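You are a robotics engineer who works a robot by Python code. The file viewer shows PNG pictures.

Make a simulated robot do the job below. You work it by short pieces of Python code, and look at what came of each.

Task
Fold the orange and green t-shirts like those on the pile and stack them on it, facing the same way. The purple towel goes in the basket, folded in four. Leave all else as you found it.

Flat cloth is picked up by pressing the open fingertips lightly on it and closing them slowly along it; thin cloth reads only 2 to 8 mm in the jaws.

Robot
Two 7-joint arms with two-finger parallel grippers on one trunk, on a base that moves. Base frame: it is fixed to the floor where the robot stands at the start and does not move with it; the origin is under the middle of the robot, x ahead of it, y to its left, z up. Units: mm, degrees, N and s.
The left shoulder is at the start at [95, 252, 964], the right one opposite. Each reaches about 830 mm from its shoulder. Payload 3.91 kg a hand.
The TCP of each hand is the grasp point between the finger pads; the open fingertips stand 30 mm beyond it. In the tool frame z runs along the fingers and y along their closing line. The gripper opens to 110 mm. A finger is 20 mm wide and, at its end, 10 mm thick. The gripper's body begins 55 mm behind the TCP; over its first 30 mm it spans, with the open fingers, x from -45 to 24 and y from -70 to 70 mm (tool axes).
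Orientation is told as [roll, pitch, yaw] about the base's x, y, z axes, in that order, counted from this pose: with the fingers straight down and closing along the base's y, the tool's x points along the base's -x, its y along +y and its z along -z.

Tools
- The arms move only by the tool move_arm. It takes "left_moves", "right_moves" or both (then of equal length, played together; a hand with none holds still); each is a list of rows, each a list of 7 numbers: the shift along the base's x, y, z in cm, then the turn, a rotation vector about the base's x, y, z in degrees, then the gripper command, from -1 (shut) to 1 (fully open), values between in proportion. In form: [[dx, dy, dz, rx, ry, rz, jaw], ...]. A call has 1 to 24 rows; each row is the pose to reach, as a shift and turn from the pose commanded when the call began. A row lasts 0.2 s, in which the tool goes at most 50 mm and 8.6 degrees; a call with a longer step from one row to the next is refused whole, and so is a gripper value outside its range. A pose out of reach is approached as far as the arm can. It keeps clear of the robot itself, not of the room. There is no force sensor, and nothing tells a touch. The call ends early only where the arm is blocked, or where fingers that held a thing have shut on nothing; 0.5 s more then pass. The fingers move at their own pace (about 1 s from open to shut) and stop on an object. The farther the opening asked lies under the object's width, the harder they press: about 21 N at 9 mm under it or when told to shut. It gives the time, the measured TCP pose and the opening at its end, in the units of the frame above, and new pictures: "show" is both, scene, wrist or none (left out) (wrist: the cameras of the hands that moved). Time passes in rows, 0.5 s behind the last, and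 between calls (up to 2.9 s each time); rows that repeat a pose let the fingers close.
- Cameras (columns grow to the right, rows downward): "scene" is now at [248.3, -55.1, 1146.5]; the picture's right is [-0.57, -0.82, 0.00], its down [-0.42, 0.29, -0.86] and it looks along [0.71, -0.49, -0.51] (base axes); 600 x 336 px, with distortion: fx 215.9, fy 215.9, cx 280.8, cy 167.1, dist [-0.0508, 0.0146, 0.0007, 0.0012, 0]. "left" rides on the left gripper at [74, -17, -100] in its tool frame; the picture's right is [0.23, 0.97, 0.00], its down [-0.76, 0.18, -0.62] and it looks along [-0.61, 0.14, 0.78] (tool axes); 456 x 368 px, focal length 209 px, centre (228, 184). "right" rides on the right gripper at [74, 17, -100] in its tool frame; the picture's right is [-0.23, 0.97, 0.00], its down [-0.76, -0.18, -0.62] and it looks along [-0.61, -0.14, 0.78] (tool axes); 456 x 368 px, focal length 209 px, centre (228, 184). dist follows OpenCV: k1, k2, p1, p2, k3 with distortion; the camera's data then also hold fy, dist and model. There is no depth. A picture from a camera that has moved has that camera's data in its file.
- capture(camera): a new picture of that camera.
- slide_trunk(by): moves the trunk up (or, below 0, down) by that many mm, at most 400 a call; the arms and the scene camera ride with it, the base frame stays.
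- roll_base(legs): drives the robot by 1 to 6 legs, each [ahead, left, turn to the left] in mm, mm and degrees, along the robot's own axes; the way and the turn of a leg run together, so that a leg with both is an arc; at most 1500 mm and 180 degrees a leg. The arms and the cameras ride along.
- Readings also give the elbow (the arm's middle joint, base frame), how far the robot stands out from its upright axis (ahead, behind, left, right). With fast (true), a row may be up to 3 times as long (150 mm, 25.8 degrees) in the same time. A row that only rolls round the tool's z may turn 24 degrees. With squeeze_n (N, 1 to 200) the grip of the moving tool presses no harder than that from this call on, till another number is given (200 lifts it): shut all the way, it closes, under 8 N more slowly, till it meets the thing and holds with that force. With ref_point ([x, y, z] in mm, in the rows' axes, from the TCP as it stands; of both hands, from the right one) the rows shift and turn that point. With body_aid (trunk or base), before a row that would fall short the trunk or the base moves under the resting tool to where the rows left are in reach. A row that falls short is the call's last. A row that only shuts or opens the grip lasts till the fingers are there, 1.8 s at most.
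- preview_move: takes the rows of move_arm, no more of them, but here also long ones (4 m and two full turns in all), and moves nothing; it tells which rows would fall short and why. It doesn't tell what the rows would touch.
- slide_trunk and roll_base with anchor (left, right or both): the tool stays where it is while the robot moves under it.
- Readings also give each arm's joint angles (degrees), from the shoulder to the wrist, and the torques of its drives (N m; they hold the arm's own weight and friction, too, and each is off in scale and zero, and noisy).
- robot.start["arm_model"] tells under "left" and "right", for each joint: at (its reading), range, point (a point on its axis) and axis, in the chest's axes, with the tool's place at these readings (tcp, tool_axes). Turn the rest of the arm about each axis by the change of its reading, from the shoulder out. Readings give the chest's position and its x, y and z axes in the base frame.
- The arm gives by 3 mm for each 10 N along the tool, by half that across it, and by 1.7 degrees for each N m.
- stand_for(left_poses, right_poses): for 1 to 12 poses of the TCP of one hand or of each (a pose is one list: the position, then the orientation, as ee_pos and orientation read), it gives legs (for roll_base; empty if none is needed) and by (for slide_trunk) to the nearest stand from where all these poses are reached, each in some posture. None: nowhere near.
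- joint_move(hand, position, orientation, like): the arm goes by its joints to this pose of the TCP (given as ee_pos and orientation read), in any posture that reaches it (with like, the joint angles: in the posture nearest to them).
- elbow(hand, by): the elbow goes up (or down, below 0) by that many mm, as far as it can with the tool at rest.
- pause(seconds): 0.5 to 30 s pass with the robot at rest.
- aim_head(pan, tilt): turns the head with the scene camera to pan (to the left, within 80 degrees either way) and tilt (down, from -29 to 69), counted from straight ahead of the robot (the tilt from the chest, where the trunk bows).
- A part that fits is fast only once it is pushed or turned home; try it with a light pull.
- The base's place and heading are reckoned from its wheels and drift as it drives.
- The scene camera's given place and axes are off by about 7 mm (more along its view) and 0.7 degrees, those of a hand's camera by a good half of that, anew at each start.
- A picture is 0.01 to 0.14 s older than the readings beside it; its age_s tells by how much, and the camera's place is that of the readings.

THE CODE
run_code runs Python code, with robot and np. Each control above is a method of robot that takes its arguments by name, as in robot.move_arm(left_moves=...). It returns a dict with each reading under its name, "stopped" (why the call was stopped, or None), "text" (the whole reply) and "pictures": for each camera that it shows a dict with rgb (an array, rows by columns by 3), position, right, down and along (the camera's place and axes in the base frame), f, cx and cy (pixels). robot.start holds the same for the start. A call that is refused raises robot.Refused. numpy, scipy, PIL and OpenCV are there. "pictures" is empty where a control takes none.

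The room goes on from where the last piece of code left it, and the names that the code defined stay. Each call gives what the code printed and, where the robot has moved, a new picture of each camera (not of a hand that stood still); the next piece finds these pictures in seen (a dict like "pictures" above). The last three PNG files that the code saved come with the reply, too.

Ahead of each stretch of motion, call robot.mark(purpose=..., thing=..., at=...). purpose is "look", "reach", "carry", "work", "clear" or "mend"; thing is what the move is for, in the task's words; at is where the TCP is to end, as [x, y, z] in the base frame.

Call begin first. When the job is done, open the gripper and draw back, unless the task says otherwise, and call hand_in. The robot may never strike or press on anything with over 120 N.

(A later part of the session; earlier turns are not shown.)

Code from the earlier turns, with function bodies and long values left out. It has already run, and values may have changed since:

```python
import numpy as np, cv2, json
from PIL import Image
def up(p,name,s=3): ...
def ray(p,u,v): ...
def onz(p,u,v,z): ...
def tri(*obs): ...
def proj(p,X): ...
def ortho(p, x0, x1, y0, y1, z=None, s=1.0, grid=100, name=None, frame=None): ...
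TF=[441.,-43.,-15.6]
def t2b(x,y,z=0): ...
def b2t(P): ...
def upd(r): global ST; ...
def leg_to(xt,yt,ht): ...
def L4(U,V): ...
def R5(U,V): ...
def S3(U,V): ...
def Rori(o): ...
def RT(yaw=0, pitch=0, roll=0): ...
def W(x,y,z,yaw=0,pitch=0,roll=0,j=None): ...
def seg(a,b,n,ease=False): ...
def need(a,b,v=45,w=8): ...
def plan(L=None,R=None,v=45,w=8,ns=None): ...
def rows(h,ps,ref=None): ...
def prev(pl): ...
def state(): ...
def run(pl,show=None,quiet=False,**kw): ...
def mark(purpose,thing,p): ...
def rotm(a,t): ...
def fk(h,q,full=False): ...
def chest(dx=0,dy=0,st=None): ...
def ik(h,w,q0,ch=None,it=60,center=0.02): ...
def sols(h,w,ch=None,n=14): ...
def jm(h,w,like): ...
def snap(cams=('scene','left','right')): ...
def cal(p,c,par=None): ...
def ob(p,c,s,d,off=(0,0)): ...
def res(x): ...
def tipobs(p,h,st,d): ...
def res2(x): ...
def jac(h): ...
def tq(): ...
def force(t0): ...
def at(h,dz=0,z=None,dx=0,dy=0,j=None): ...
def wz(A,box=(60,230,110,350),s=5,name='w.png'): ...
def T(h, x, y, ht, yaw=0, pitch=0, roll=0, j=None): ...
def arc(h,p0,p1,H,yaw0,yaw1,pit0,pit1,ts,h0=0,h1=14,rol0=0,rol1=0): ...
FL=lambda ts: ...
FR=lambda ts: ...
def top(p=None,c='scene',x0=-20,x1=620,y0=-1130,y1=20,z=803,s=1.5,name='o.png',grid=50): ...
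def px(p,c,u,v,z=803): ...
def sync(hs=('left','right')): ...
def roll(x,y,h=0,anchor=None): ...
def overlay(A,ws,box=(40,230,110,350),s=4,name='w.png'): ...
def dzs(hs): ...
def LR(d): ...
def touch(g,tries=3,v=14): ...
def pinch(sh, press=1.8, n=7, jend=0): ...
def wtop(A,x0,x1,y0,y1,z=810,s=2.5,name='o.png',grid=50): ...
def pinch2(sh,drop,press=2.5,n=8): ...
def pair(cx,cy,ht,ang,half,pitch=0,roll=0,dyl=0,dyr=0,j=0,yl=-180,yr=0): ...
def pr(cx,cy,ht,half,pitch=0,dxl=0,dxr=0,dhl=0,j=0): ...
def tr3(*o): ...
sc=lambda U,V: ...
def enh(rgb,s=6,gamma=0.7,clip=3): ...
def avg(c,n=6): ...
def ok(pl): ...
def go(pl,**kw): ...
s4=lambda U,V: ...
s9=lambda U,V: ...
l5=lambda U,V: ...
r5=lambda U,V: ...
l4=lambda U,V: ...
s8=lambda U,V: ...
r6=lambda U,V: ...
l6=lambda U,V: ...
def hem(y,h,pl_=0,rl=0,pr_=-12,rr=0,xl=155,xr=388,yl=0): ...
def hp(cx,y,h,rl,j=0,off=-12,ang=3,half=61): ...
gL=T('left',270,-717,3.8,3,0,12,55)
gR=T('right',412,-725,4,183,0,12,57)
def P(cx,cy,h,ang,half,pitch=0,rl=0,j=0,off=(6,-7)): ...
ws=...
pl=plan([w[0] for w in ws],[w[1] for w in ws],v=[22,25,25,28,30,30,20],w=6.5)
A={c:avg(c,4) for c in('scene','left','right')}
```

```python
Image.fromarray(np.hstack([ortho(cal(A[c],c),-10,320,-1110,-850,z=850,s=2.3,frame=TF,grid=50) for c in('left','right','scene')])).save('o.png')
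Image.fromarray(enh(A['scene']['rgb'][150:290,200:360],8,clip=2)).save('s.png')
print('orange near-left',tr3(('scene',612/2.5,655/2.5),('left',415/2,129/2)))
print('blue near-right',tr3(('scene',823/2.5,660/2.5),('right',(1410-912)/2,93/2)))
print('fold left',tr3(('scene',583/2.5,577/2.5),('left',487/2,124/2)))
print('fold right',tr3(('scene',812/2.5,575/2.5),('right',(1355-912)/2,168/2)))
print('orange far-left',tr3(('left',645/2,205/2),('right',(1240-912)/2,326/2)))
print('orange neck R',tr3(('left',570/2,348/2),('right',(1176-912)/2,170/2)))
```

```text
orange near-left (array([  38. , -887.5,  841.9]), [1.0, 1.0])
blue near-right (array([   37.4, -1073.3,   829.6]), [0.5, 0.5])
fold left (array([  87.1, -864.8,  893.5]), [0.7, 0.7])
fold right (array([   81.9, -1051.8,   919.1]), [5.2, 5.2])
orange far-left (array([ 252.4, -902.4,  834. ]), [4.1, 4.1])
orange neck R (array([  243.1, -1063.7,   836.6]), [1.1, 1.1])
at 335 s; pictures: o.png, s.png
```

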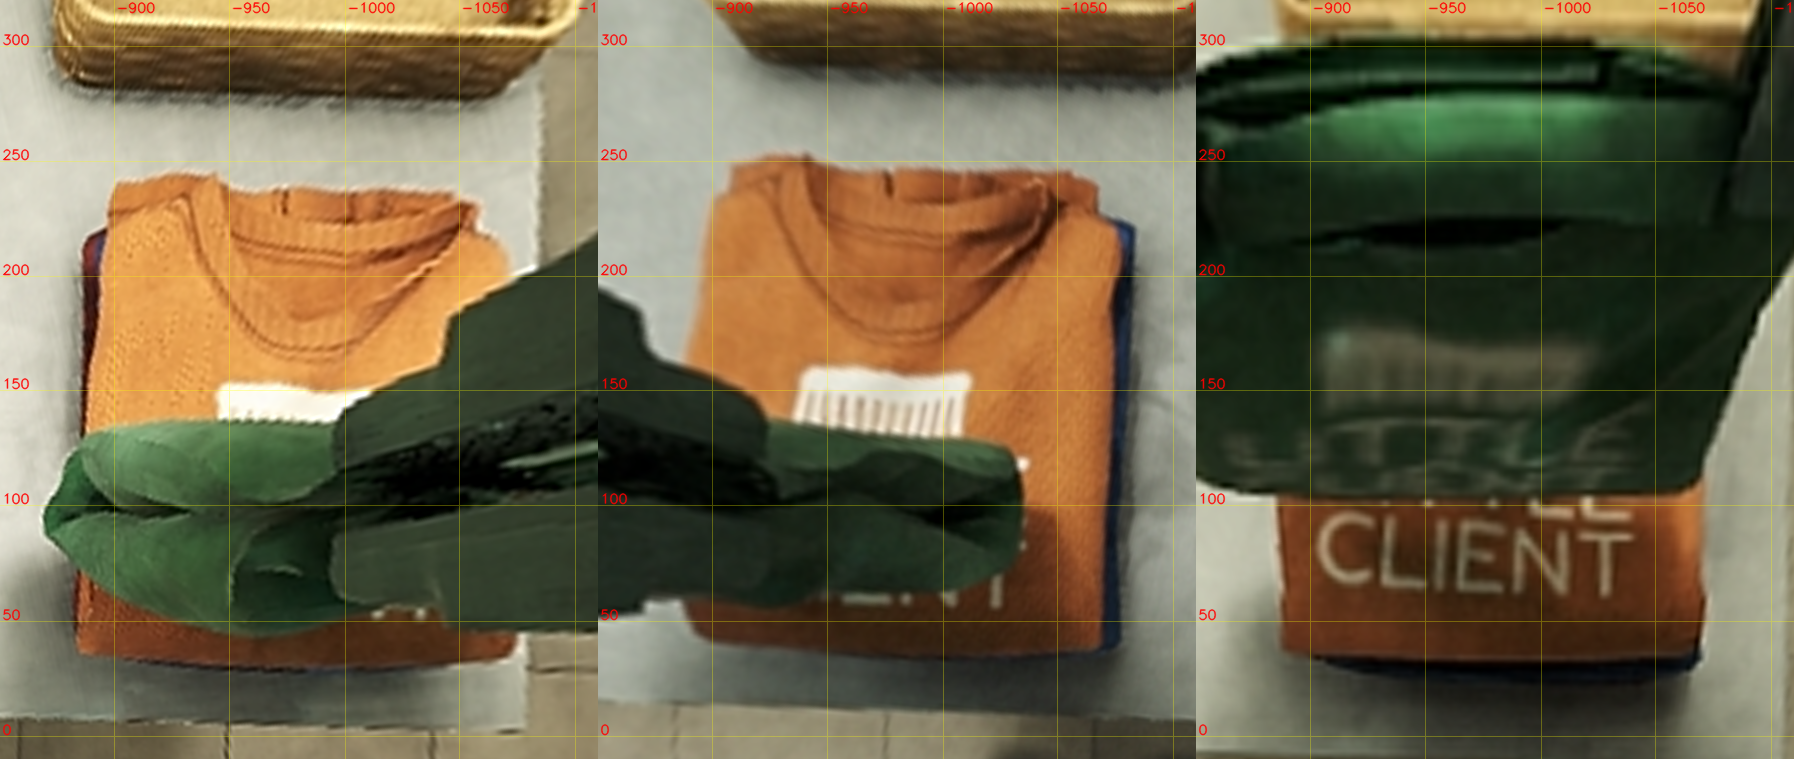

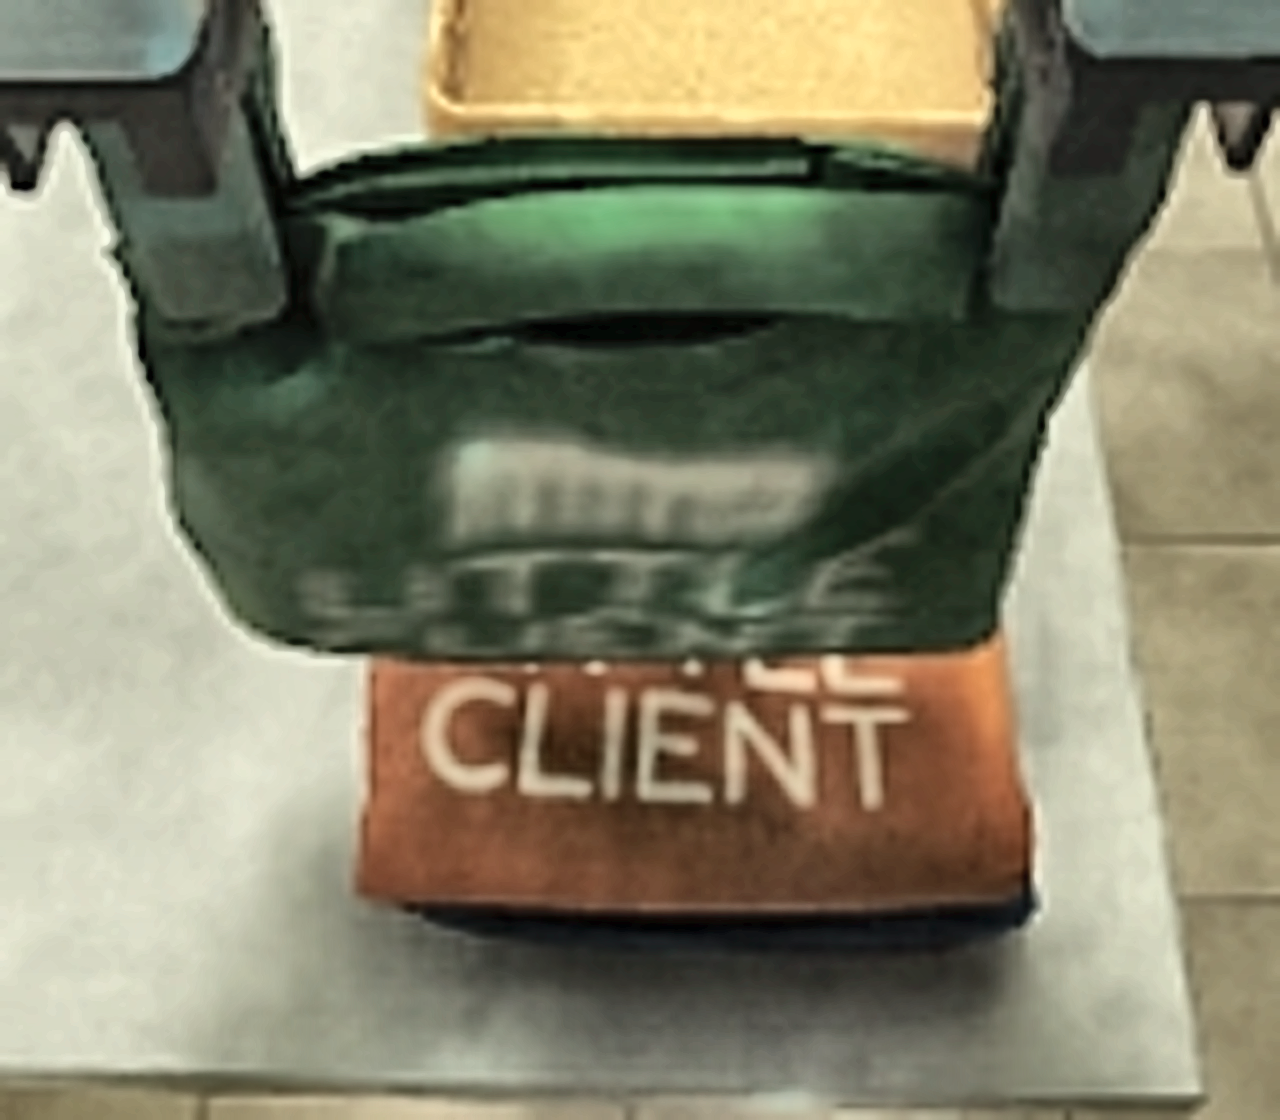

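```python
def Q(cx,h,pitch,j=0,cy=-980): return P(cx,cy,h,89.5,68.5,pitch,0,j)
ws=[Q(26,244,2),Q(40,221,6),Q(74,204,12)]
r=go(plan([w[0] for w in ws],[w[1] for w in ws],v=[18,12,14],w=6))
A={c:avg(c,4) for c in('scene','left','right')}
Image.fromarray(enh(A['scene']['rgb'][150:290,200:360],8,clip=2)).save('s.png')
wz(A,(0,250,60,420),2.5)
```

```text
left [  79.7 -912.7 1030.7] cmd [  80.8 -911.5 1030.8] rot err 0.2 open 8.0 q [117.0, 23.8, -83.0, 114.1, 107.4, -95.9, 2.0] elb [  95. -607. 1180.]
right [   85.  -1056.4  1037.5] cmd [   85.6 -1055.5  1038.3] rot err 0.3 open 8.0 q [129.3, 30.2, -95.4, 116.2, 114.5, -87.5, -5.4] elb [   66. -1359.  1237.]
at 338 s; pictures: scene, right, left, s.png, w.png
```

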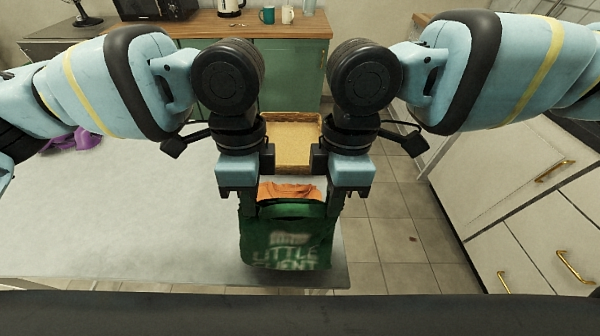

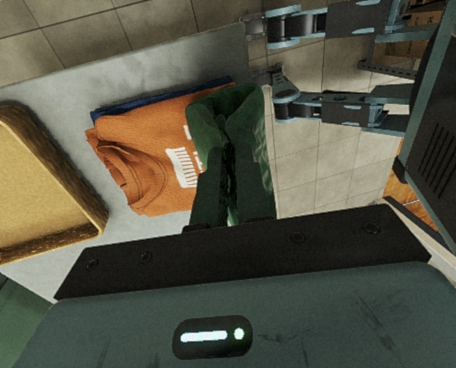

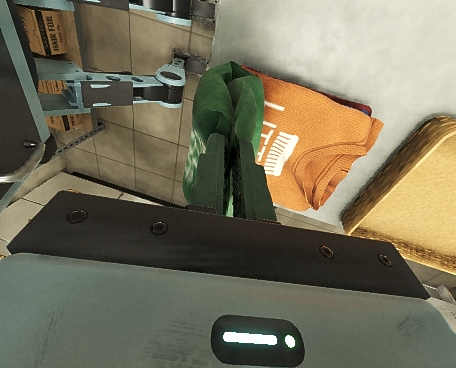

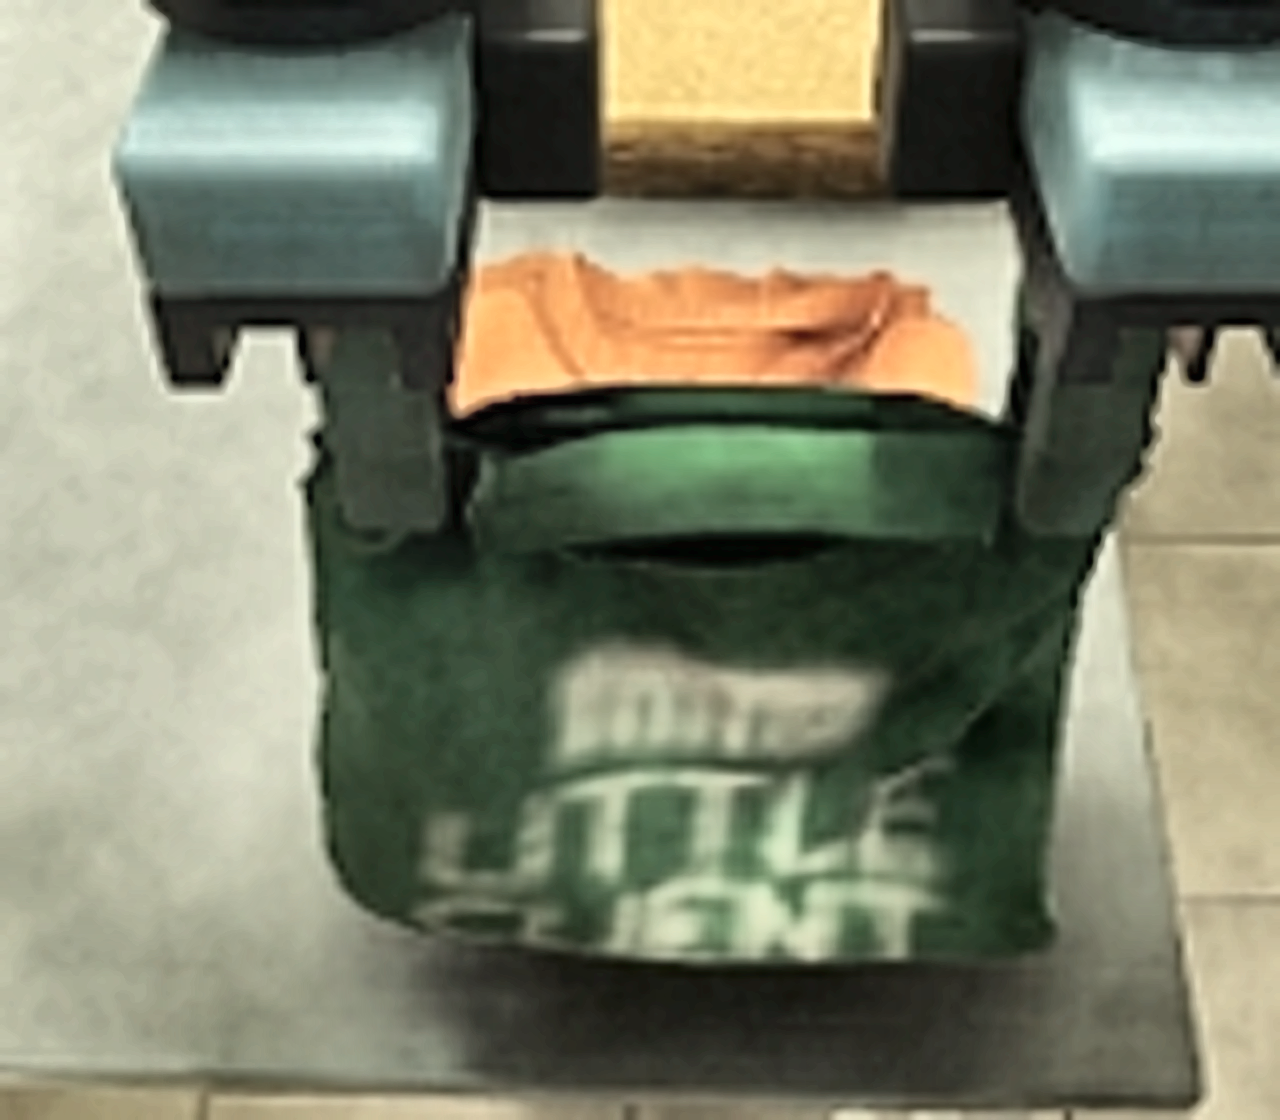

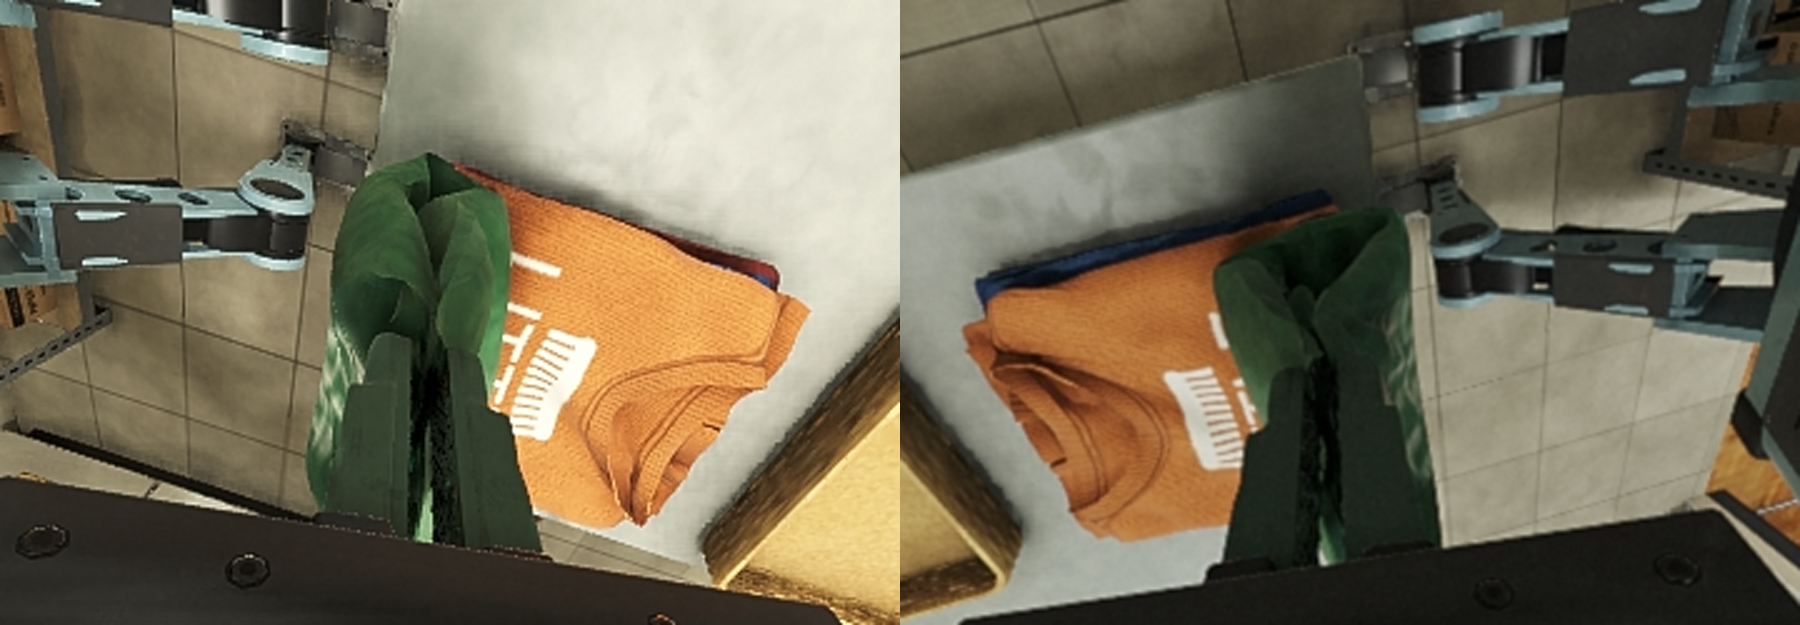

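```python
ws=[Q(122,178,18,cy=-981),Q(162,140,24,cy=-982),Q(190,102,28,cy=-982),Q(200,80,30,cy=-982)]
r=go(plan([w[0] for w in ws],[w[1] for w in ws],v=[18,18,16,12],w=6))
A={c:avg(c,4) for c in('scene','left','right')}
Image.fromarray(enh(A['scene']['rgb'][150:290,200:360],8,clip=2)).save('s.png')
wz(A,(0,250,0,456),2)
Image.fromarray(np.hstack([ortho(cal(A[c],c),-10,320,-1110,-850,z=860,s=2.3,frame=TF,grid=50) for c in('left','right','scene')])).save('o.png')
```

```text
left [ 215.2 -913.8  903.7] cmd [ 215.6 -913.5  903.5] rot err 0.3 open 8.0 q [104.2, 10.3, -89.2, 63.5, 105.7, -102.2, -34.9] elb [ 106. -685. 1102.]
right [  219.6 -1058.3   911. ] cmd [  220.4 -1057.5   911. ] rot err 0.1 open 8.0 q [111.0, 14.8, -100.2, 66.2, 114.6, -97.7, -39.1] elb [  102. -1274.  1136.]
at 342 s; pictures: scene, right, left, s.png, w.png, o.png
```

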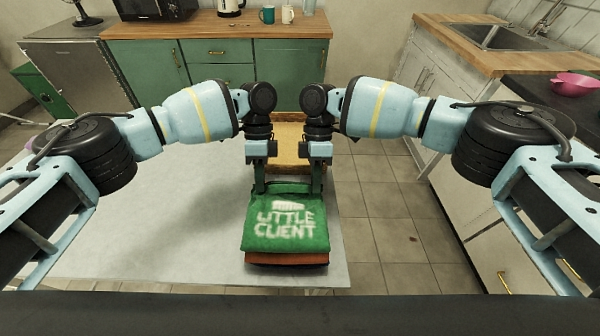

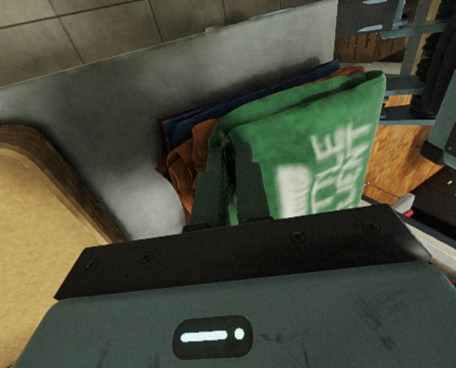

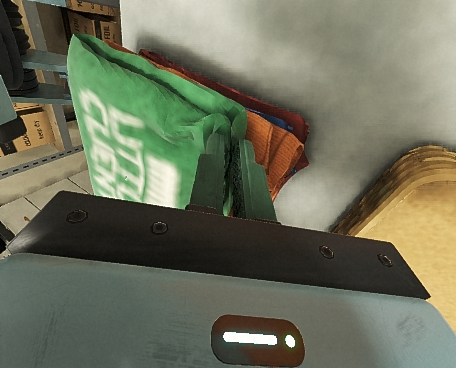

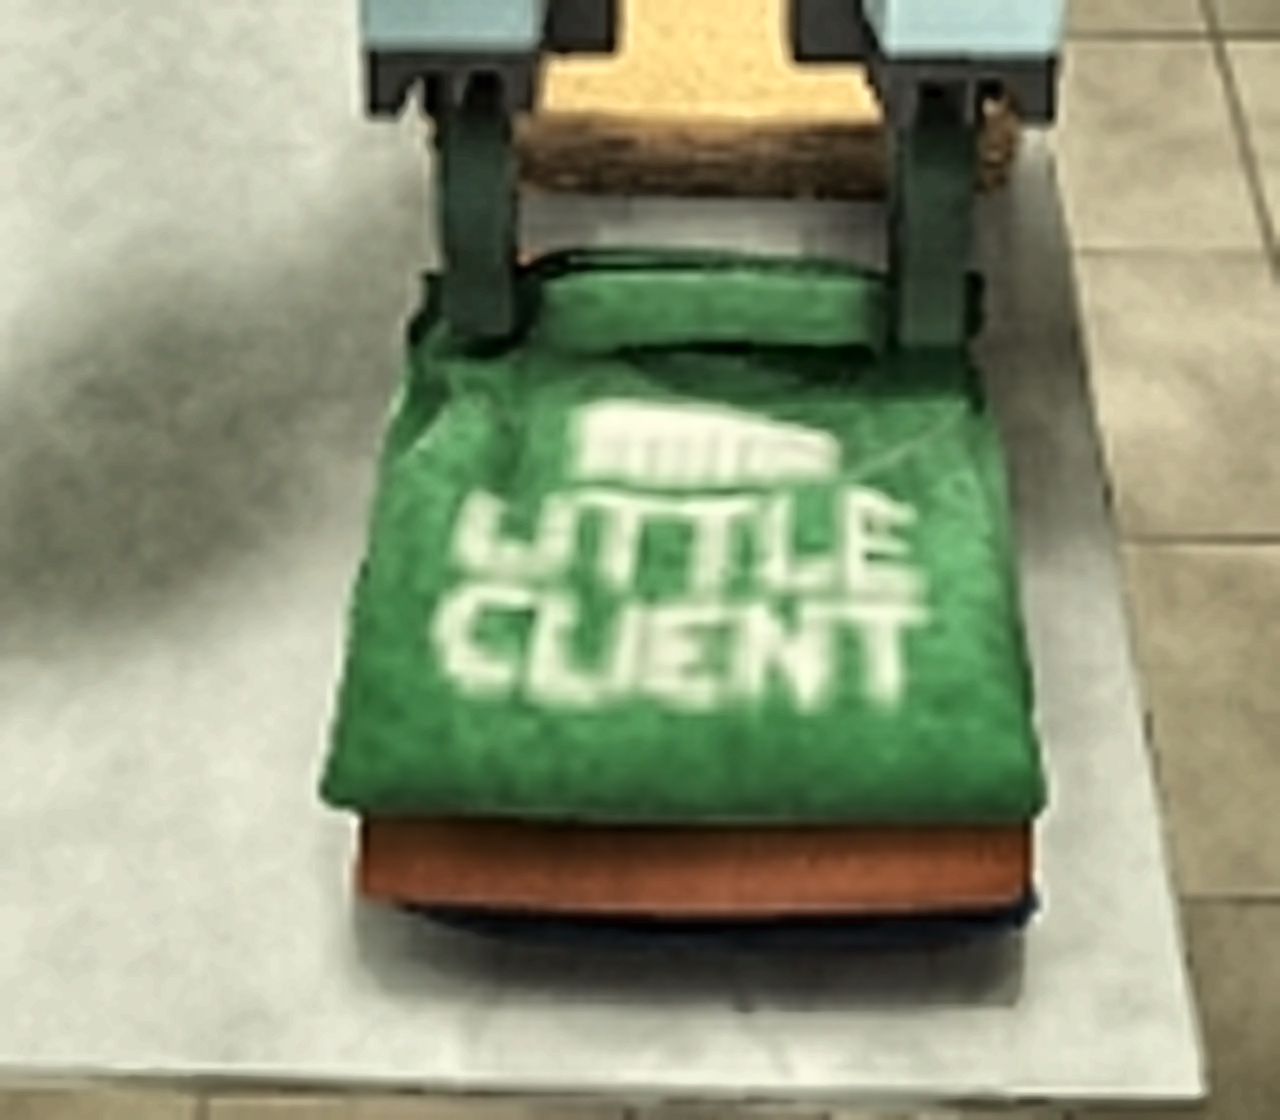

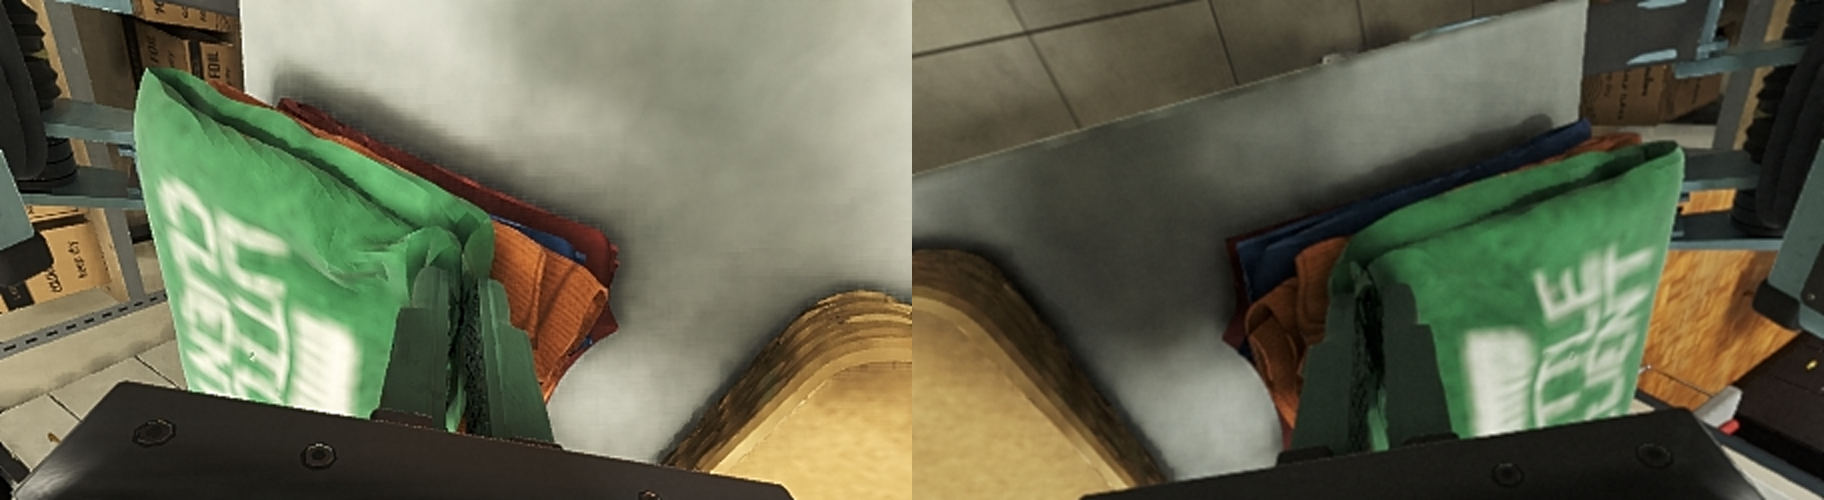

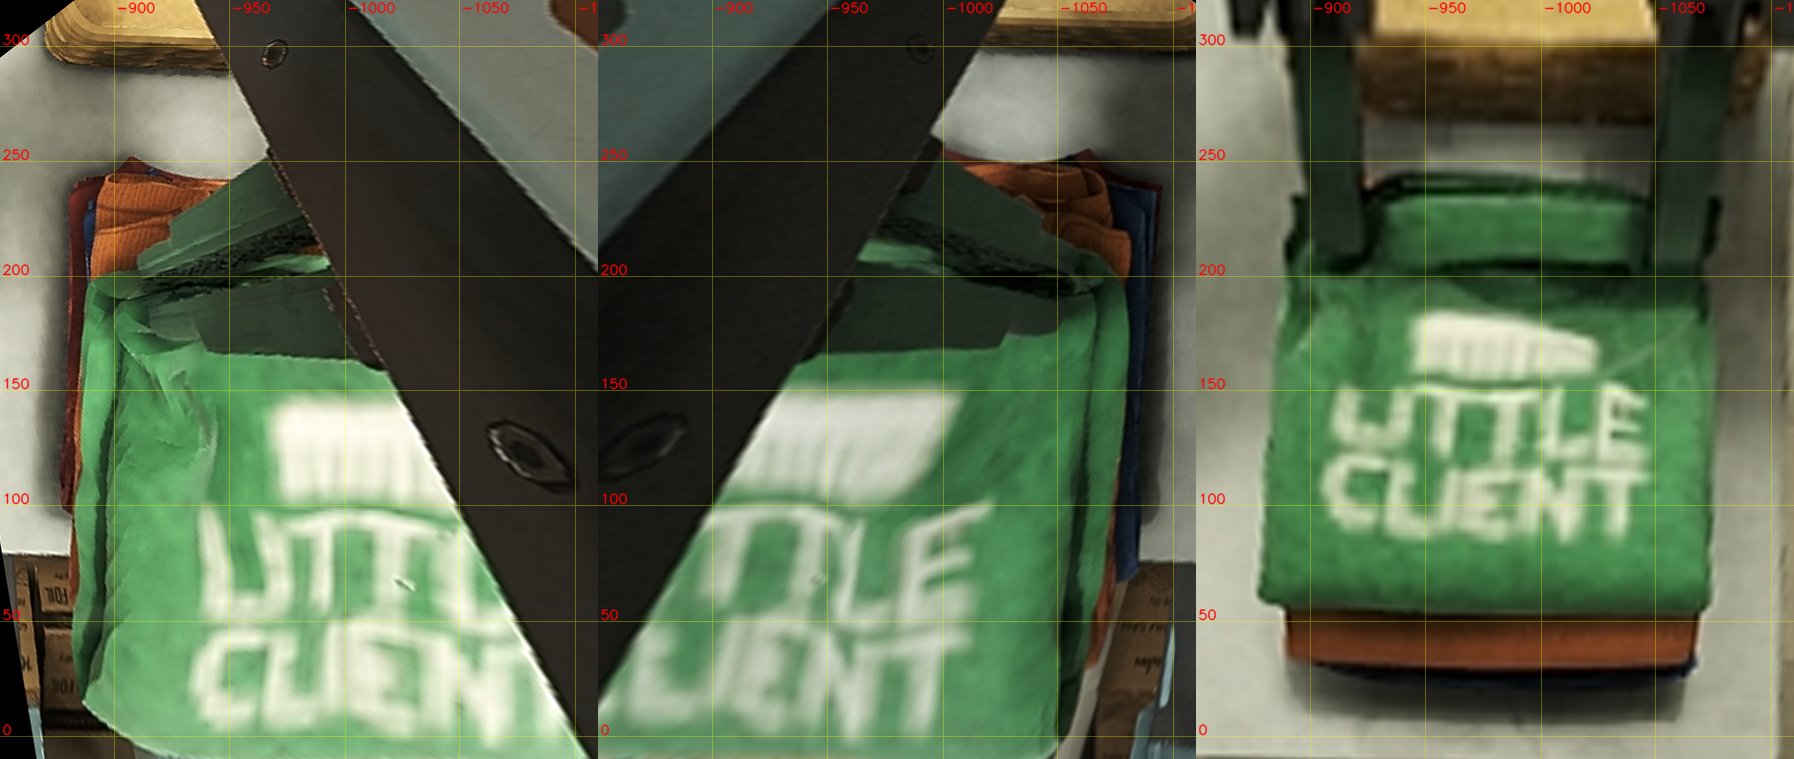

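```python
S=lambda u,v:('scene',200+u/8-.5,150+v/8-.5)
print('green NL',tr3(S(322,795),('left',148/2,68/2)))
print('green NR',tr3(S(1045,800),('right',(1680-912)/2,143/2)))
print('orange NR',tr3(S(1030,885),('right',(1640-912)/2,134/2)))
print('comb BL',tr3(S(578,478),('left',307/2,320/2)))
print('comb BR',tr3(S(835,478),('right',(1535-912)/2,335/2)))
print('T bottom',tr3(S(885,700),('right',(1655-912)/2,252/2)))
```

```text
green NL (array([  53.1, -880.1,  881.4]), [1.2, 1.2])
green NR (array([   48.3, -1067.3,   889.6]), [0.9, 0.9])
orange NR (array([   35.4, -1066.4,   862.8]), [0.9, 0.9])
comb BL (array([ 142. , -946.5,  889.1]), [0.5, 0.5])
comb BR (array([  138.2, -1018.5,   895.7]), [0.7, 0.7])
T bottom (array([   70.1, -1027.8,   900.4]), [1.5, 1.5])
at 342 s; pictures: none, as the robot has not moved
```

```python
ws=[Q(202,70,30,cy=-982),Q(204,72,28,20,cy=-982),Q(258,68,8,20,cy=-982),Q(268,110,4,24,cy=-982)]
mark('clear','green t-shirt',ws[-1][0])
r=go(plan([w[0] for w in ws],[w[1] for w in ws],v=[12,12,12,25],w=6,ns=[1,2,0,0]))
A={c:avg(c,4) for c in('scene','left','right')}
Image.fromarray(enh(A['scene']['rgb'][150:290,200:360],8,clip=2)).save('s.png')
wz(A,(0,250,0,456),2)
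```

```text
left [ 270.3 -913.6  937.6] cmd [ 270.7 -913.5  937.4] rot err 0.2 open 24.5 q [111.1, 14.4, -90.5, 74.6, 90.9, -89.8, -29.9] elb [ 109. -660. 1140.]
right [  275.  -1059.    944.7] cmd [  275.5 -1057.5   944.9] rot err 0.3 open 23.5 q [119.2, 18.8, -102.2, 77.1, 100.4, -82.7, -33.1] elb [   98. -1298.  1181.]
at 345 s; pictures: scene, right, left, s.png, w.png
```

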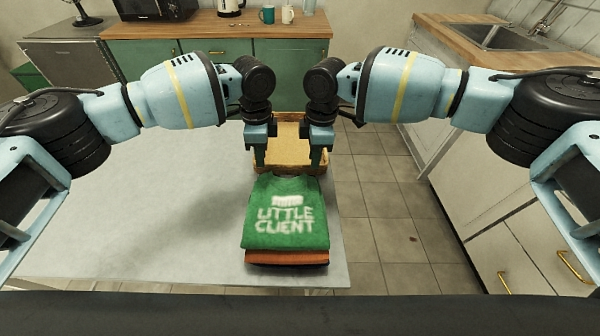

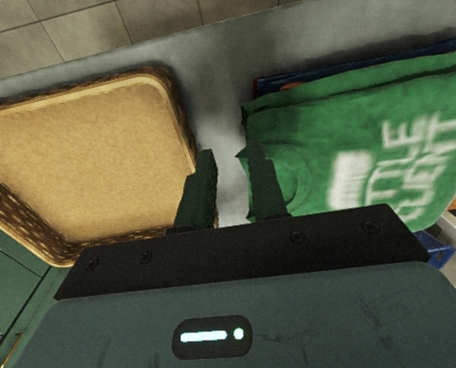

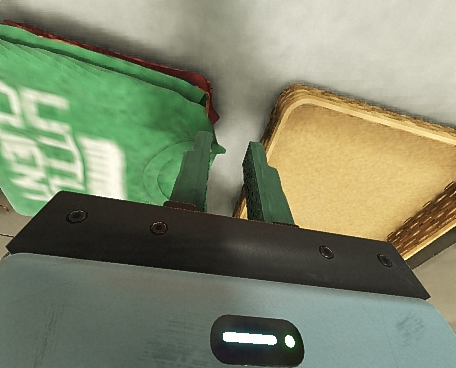

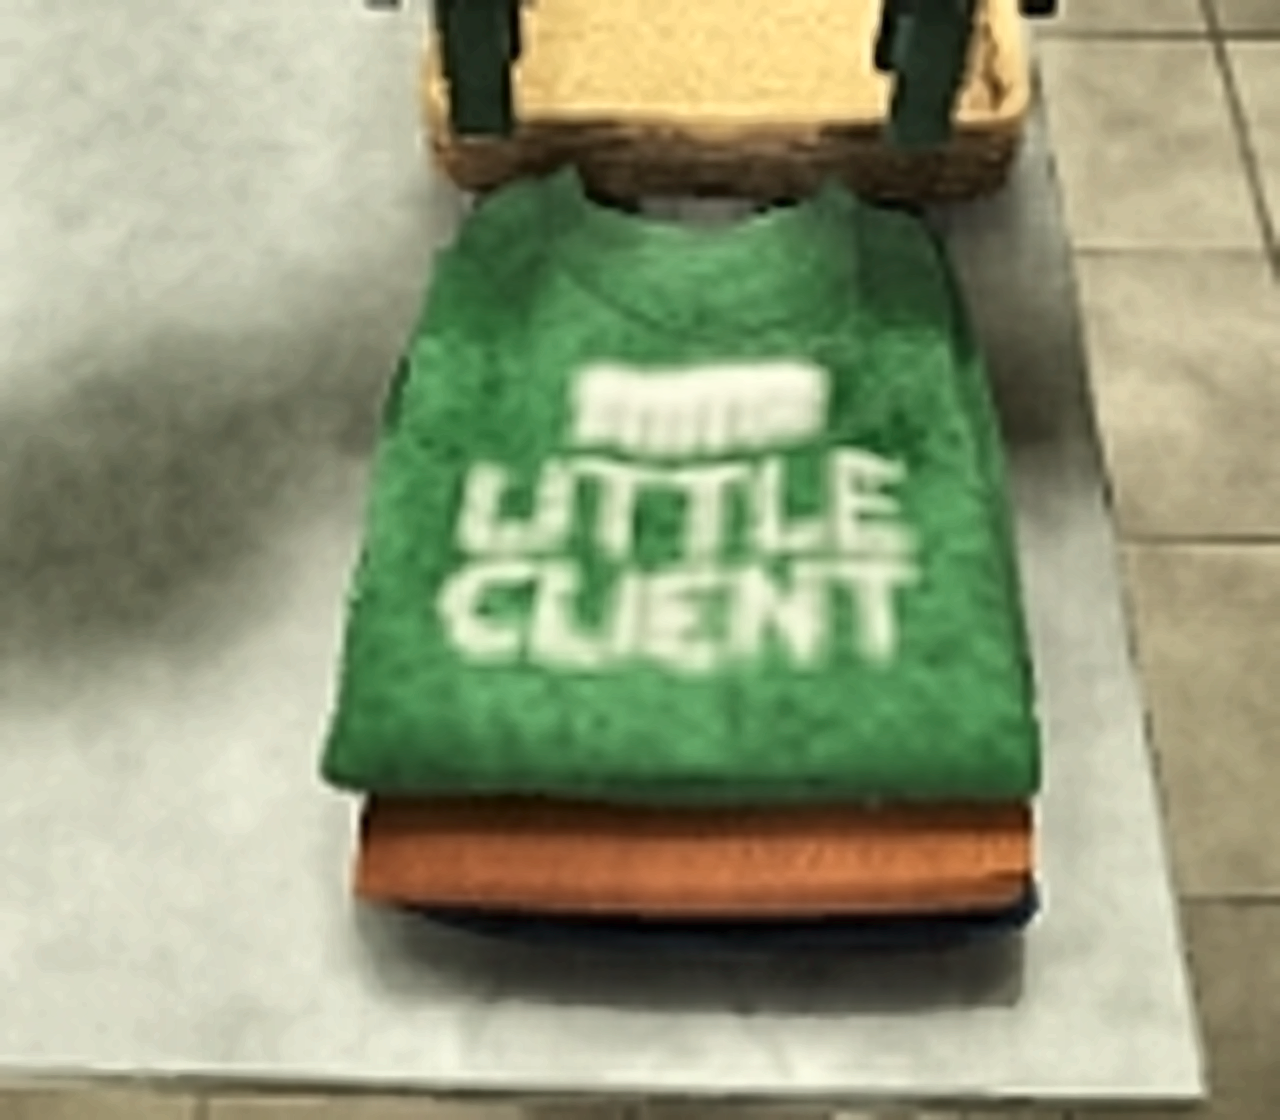

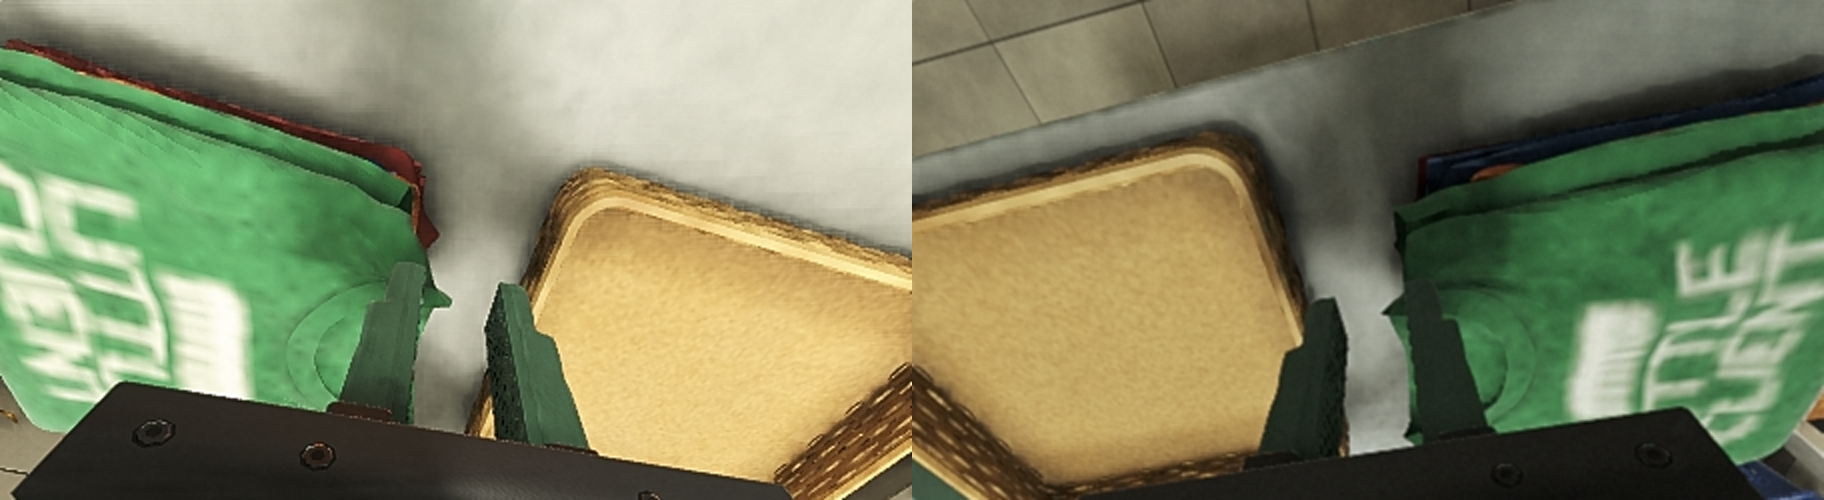

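```python
print('neck L',tr3(S(572,168),('left',452/2,303/2)))
print('neck R',tr3(S(832,182),('right',(1384-912)/2,313/2)))
print('green NL',px(A['scene'],'scene',200+325/8,150+778/8,881),'NR',px(A['scene'],'scene',200+1040/8,150+790/8,886))
print('comb BL',tr3(S(578,443),('left',165/2,268/2)))
print('basket near-left rim',tr3(S(428,100),('left',592/2,205/2)))
print('basket near-right rim',tr3(S(1022,108),('right',(1222-912)/2,160/2)))
Image.fromarray(np.hstack([ortho(cal(A[c],c),20,620,-1130,-830,z=860,s=1.7,frame=TF,grid=50) for c in('left','right','scene')])).save('o.png')
Image.fromarray(enh(A['scene']['rgb'][100:170,15:115],10,clip=2)).save('s.png')
```

```text
neck L (array([ 270.2, -939.1,  869.5]), [2.1, 2.1])
neck R (array([  270.1, -1029.5,   865. ]), [0.9, 0.9])
green NL [  57.  -882.8  881. ] NR [   51.4 -1067.2   886. ]
comb BL (array([ 152.4, -943.5,  887.3]), [2.7, 2.7])
basket near-left rim (array([ 317.1, -885.9,  853.9]), [0.2, 0.2])
basket near-right rim (array([  324.4, -1108.1,   840.2]), [0.3, 0.3])
at 345 s; pictures: o.png, s.png
```

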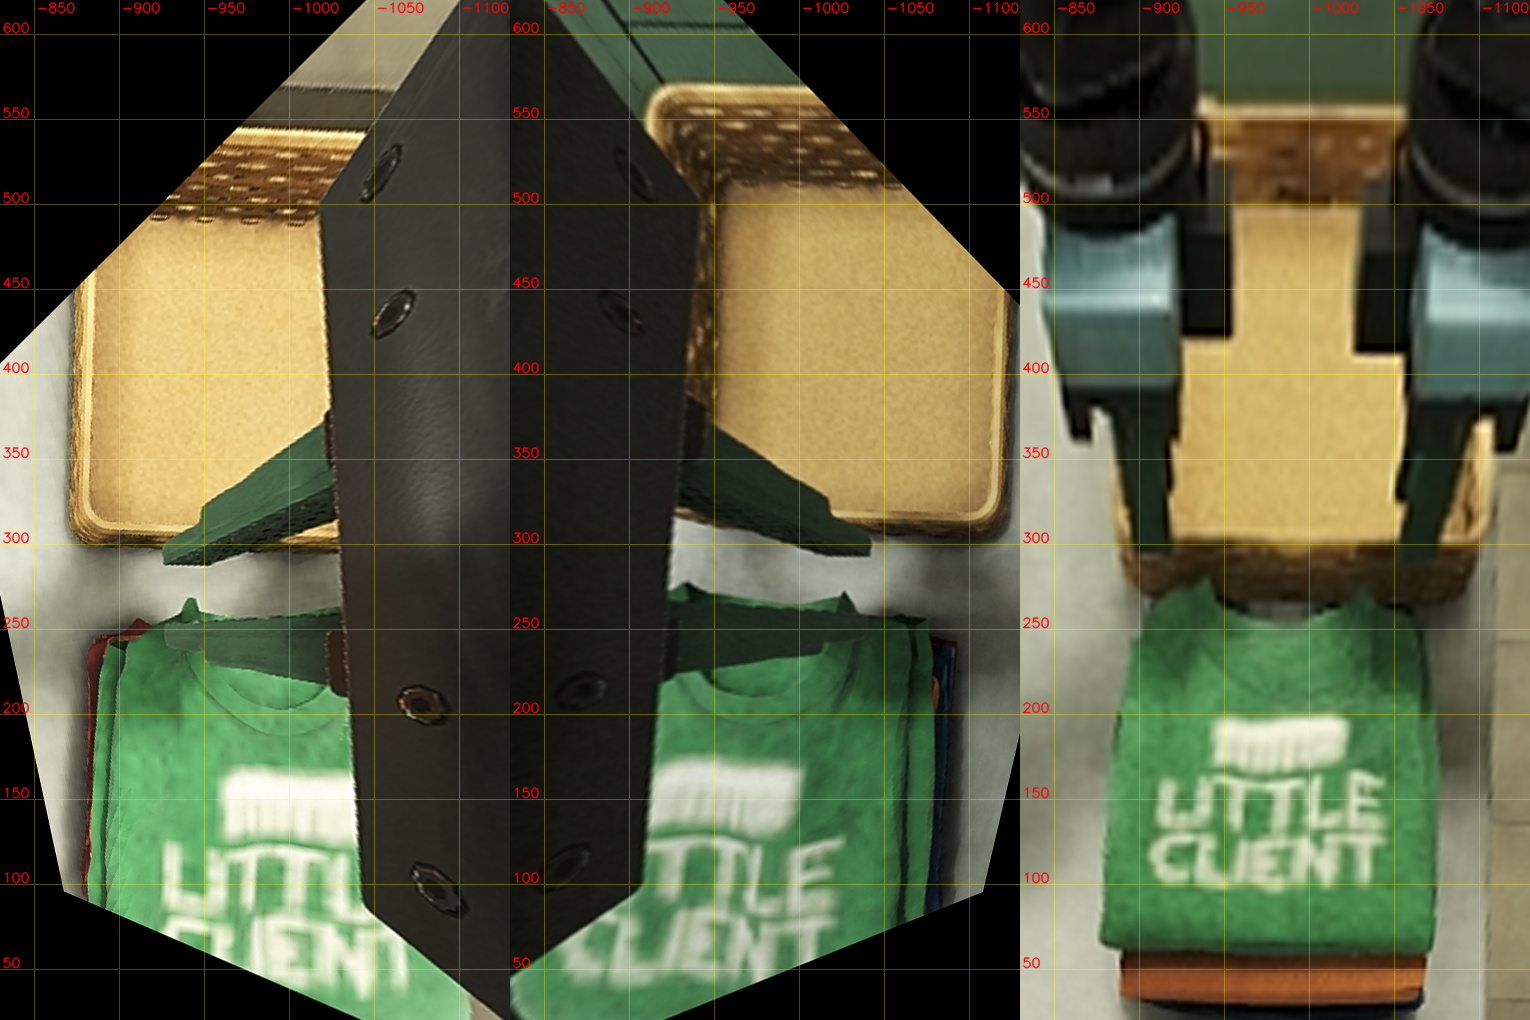

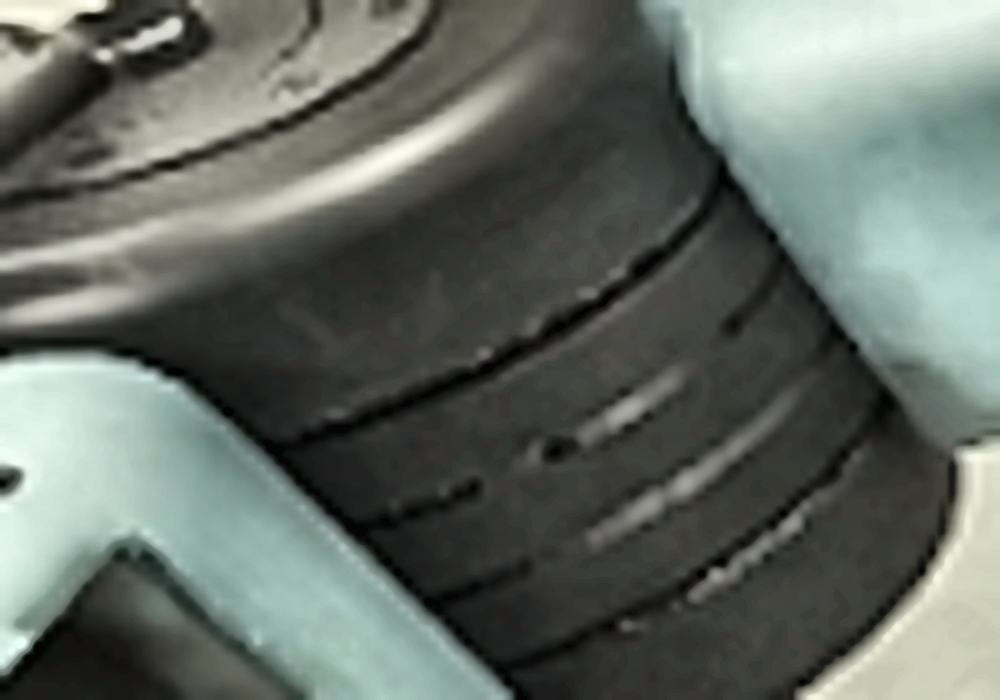

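```python
mark('reach','purple towel',T('left',430,-110,20,-90,0,0,40))
r=go(plan([T('left',300,-800,165,-90,-8,0,40)],[T('right',300,-1125,165,90,-8,0,40)],v=40),quiet=True)
r=roll(-160,-175);state()
A={c:avg(c,6) for c in('scene','left','right')}
Image.fromarray(np.hstack([ortho(cal(A[c],c),360,620,-330,10,z=820,s=1.9,frame=TF,grid=50) for c in('left','right','scene')])).save('o.png')
wz(A,(0,250,0,456),2)
```

```text
base [-181.2 -224.1  -14.4] stopped in leg 1: the robot was blocked (the scanner: something stands in the base's way); the commanded pose is now the measured one
left [388.9 -43.6 992. ] cmd [388.9 -43.6 992. ] rot err 0.0 open 40.5 q [116.4, 32.5, -89.7, 88.8, 85.0, -87.3, -33.4] elb [ 163.  190. 1172.]
right [ 398.4 -369.1  999.8] cmd [ 398.4 -369.1  999.8] rot err 0.0 open 39.5 q [126.0, 30.3, -102.7, 87.8, 93.6, -79.2, -33.6] elb [ 180. -610. 1216.]
at 357 s; pictures: scene, right, left, o.png, w.png
```

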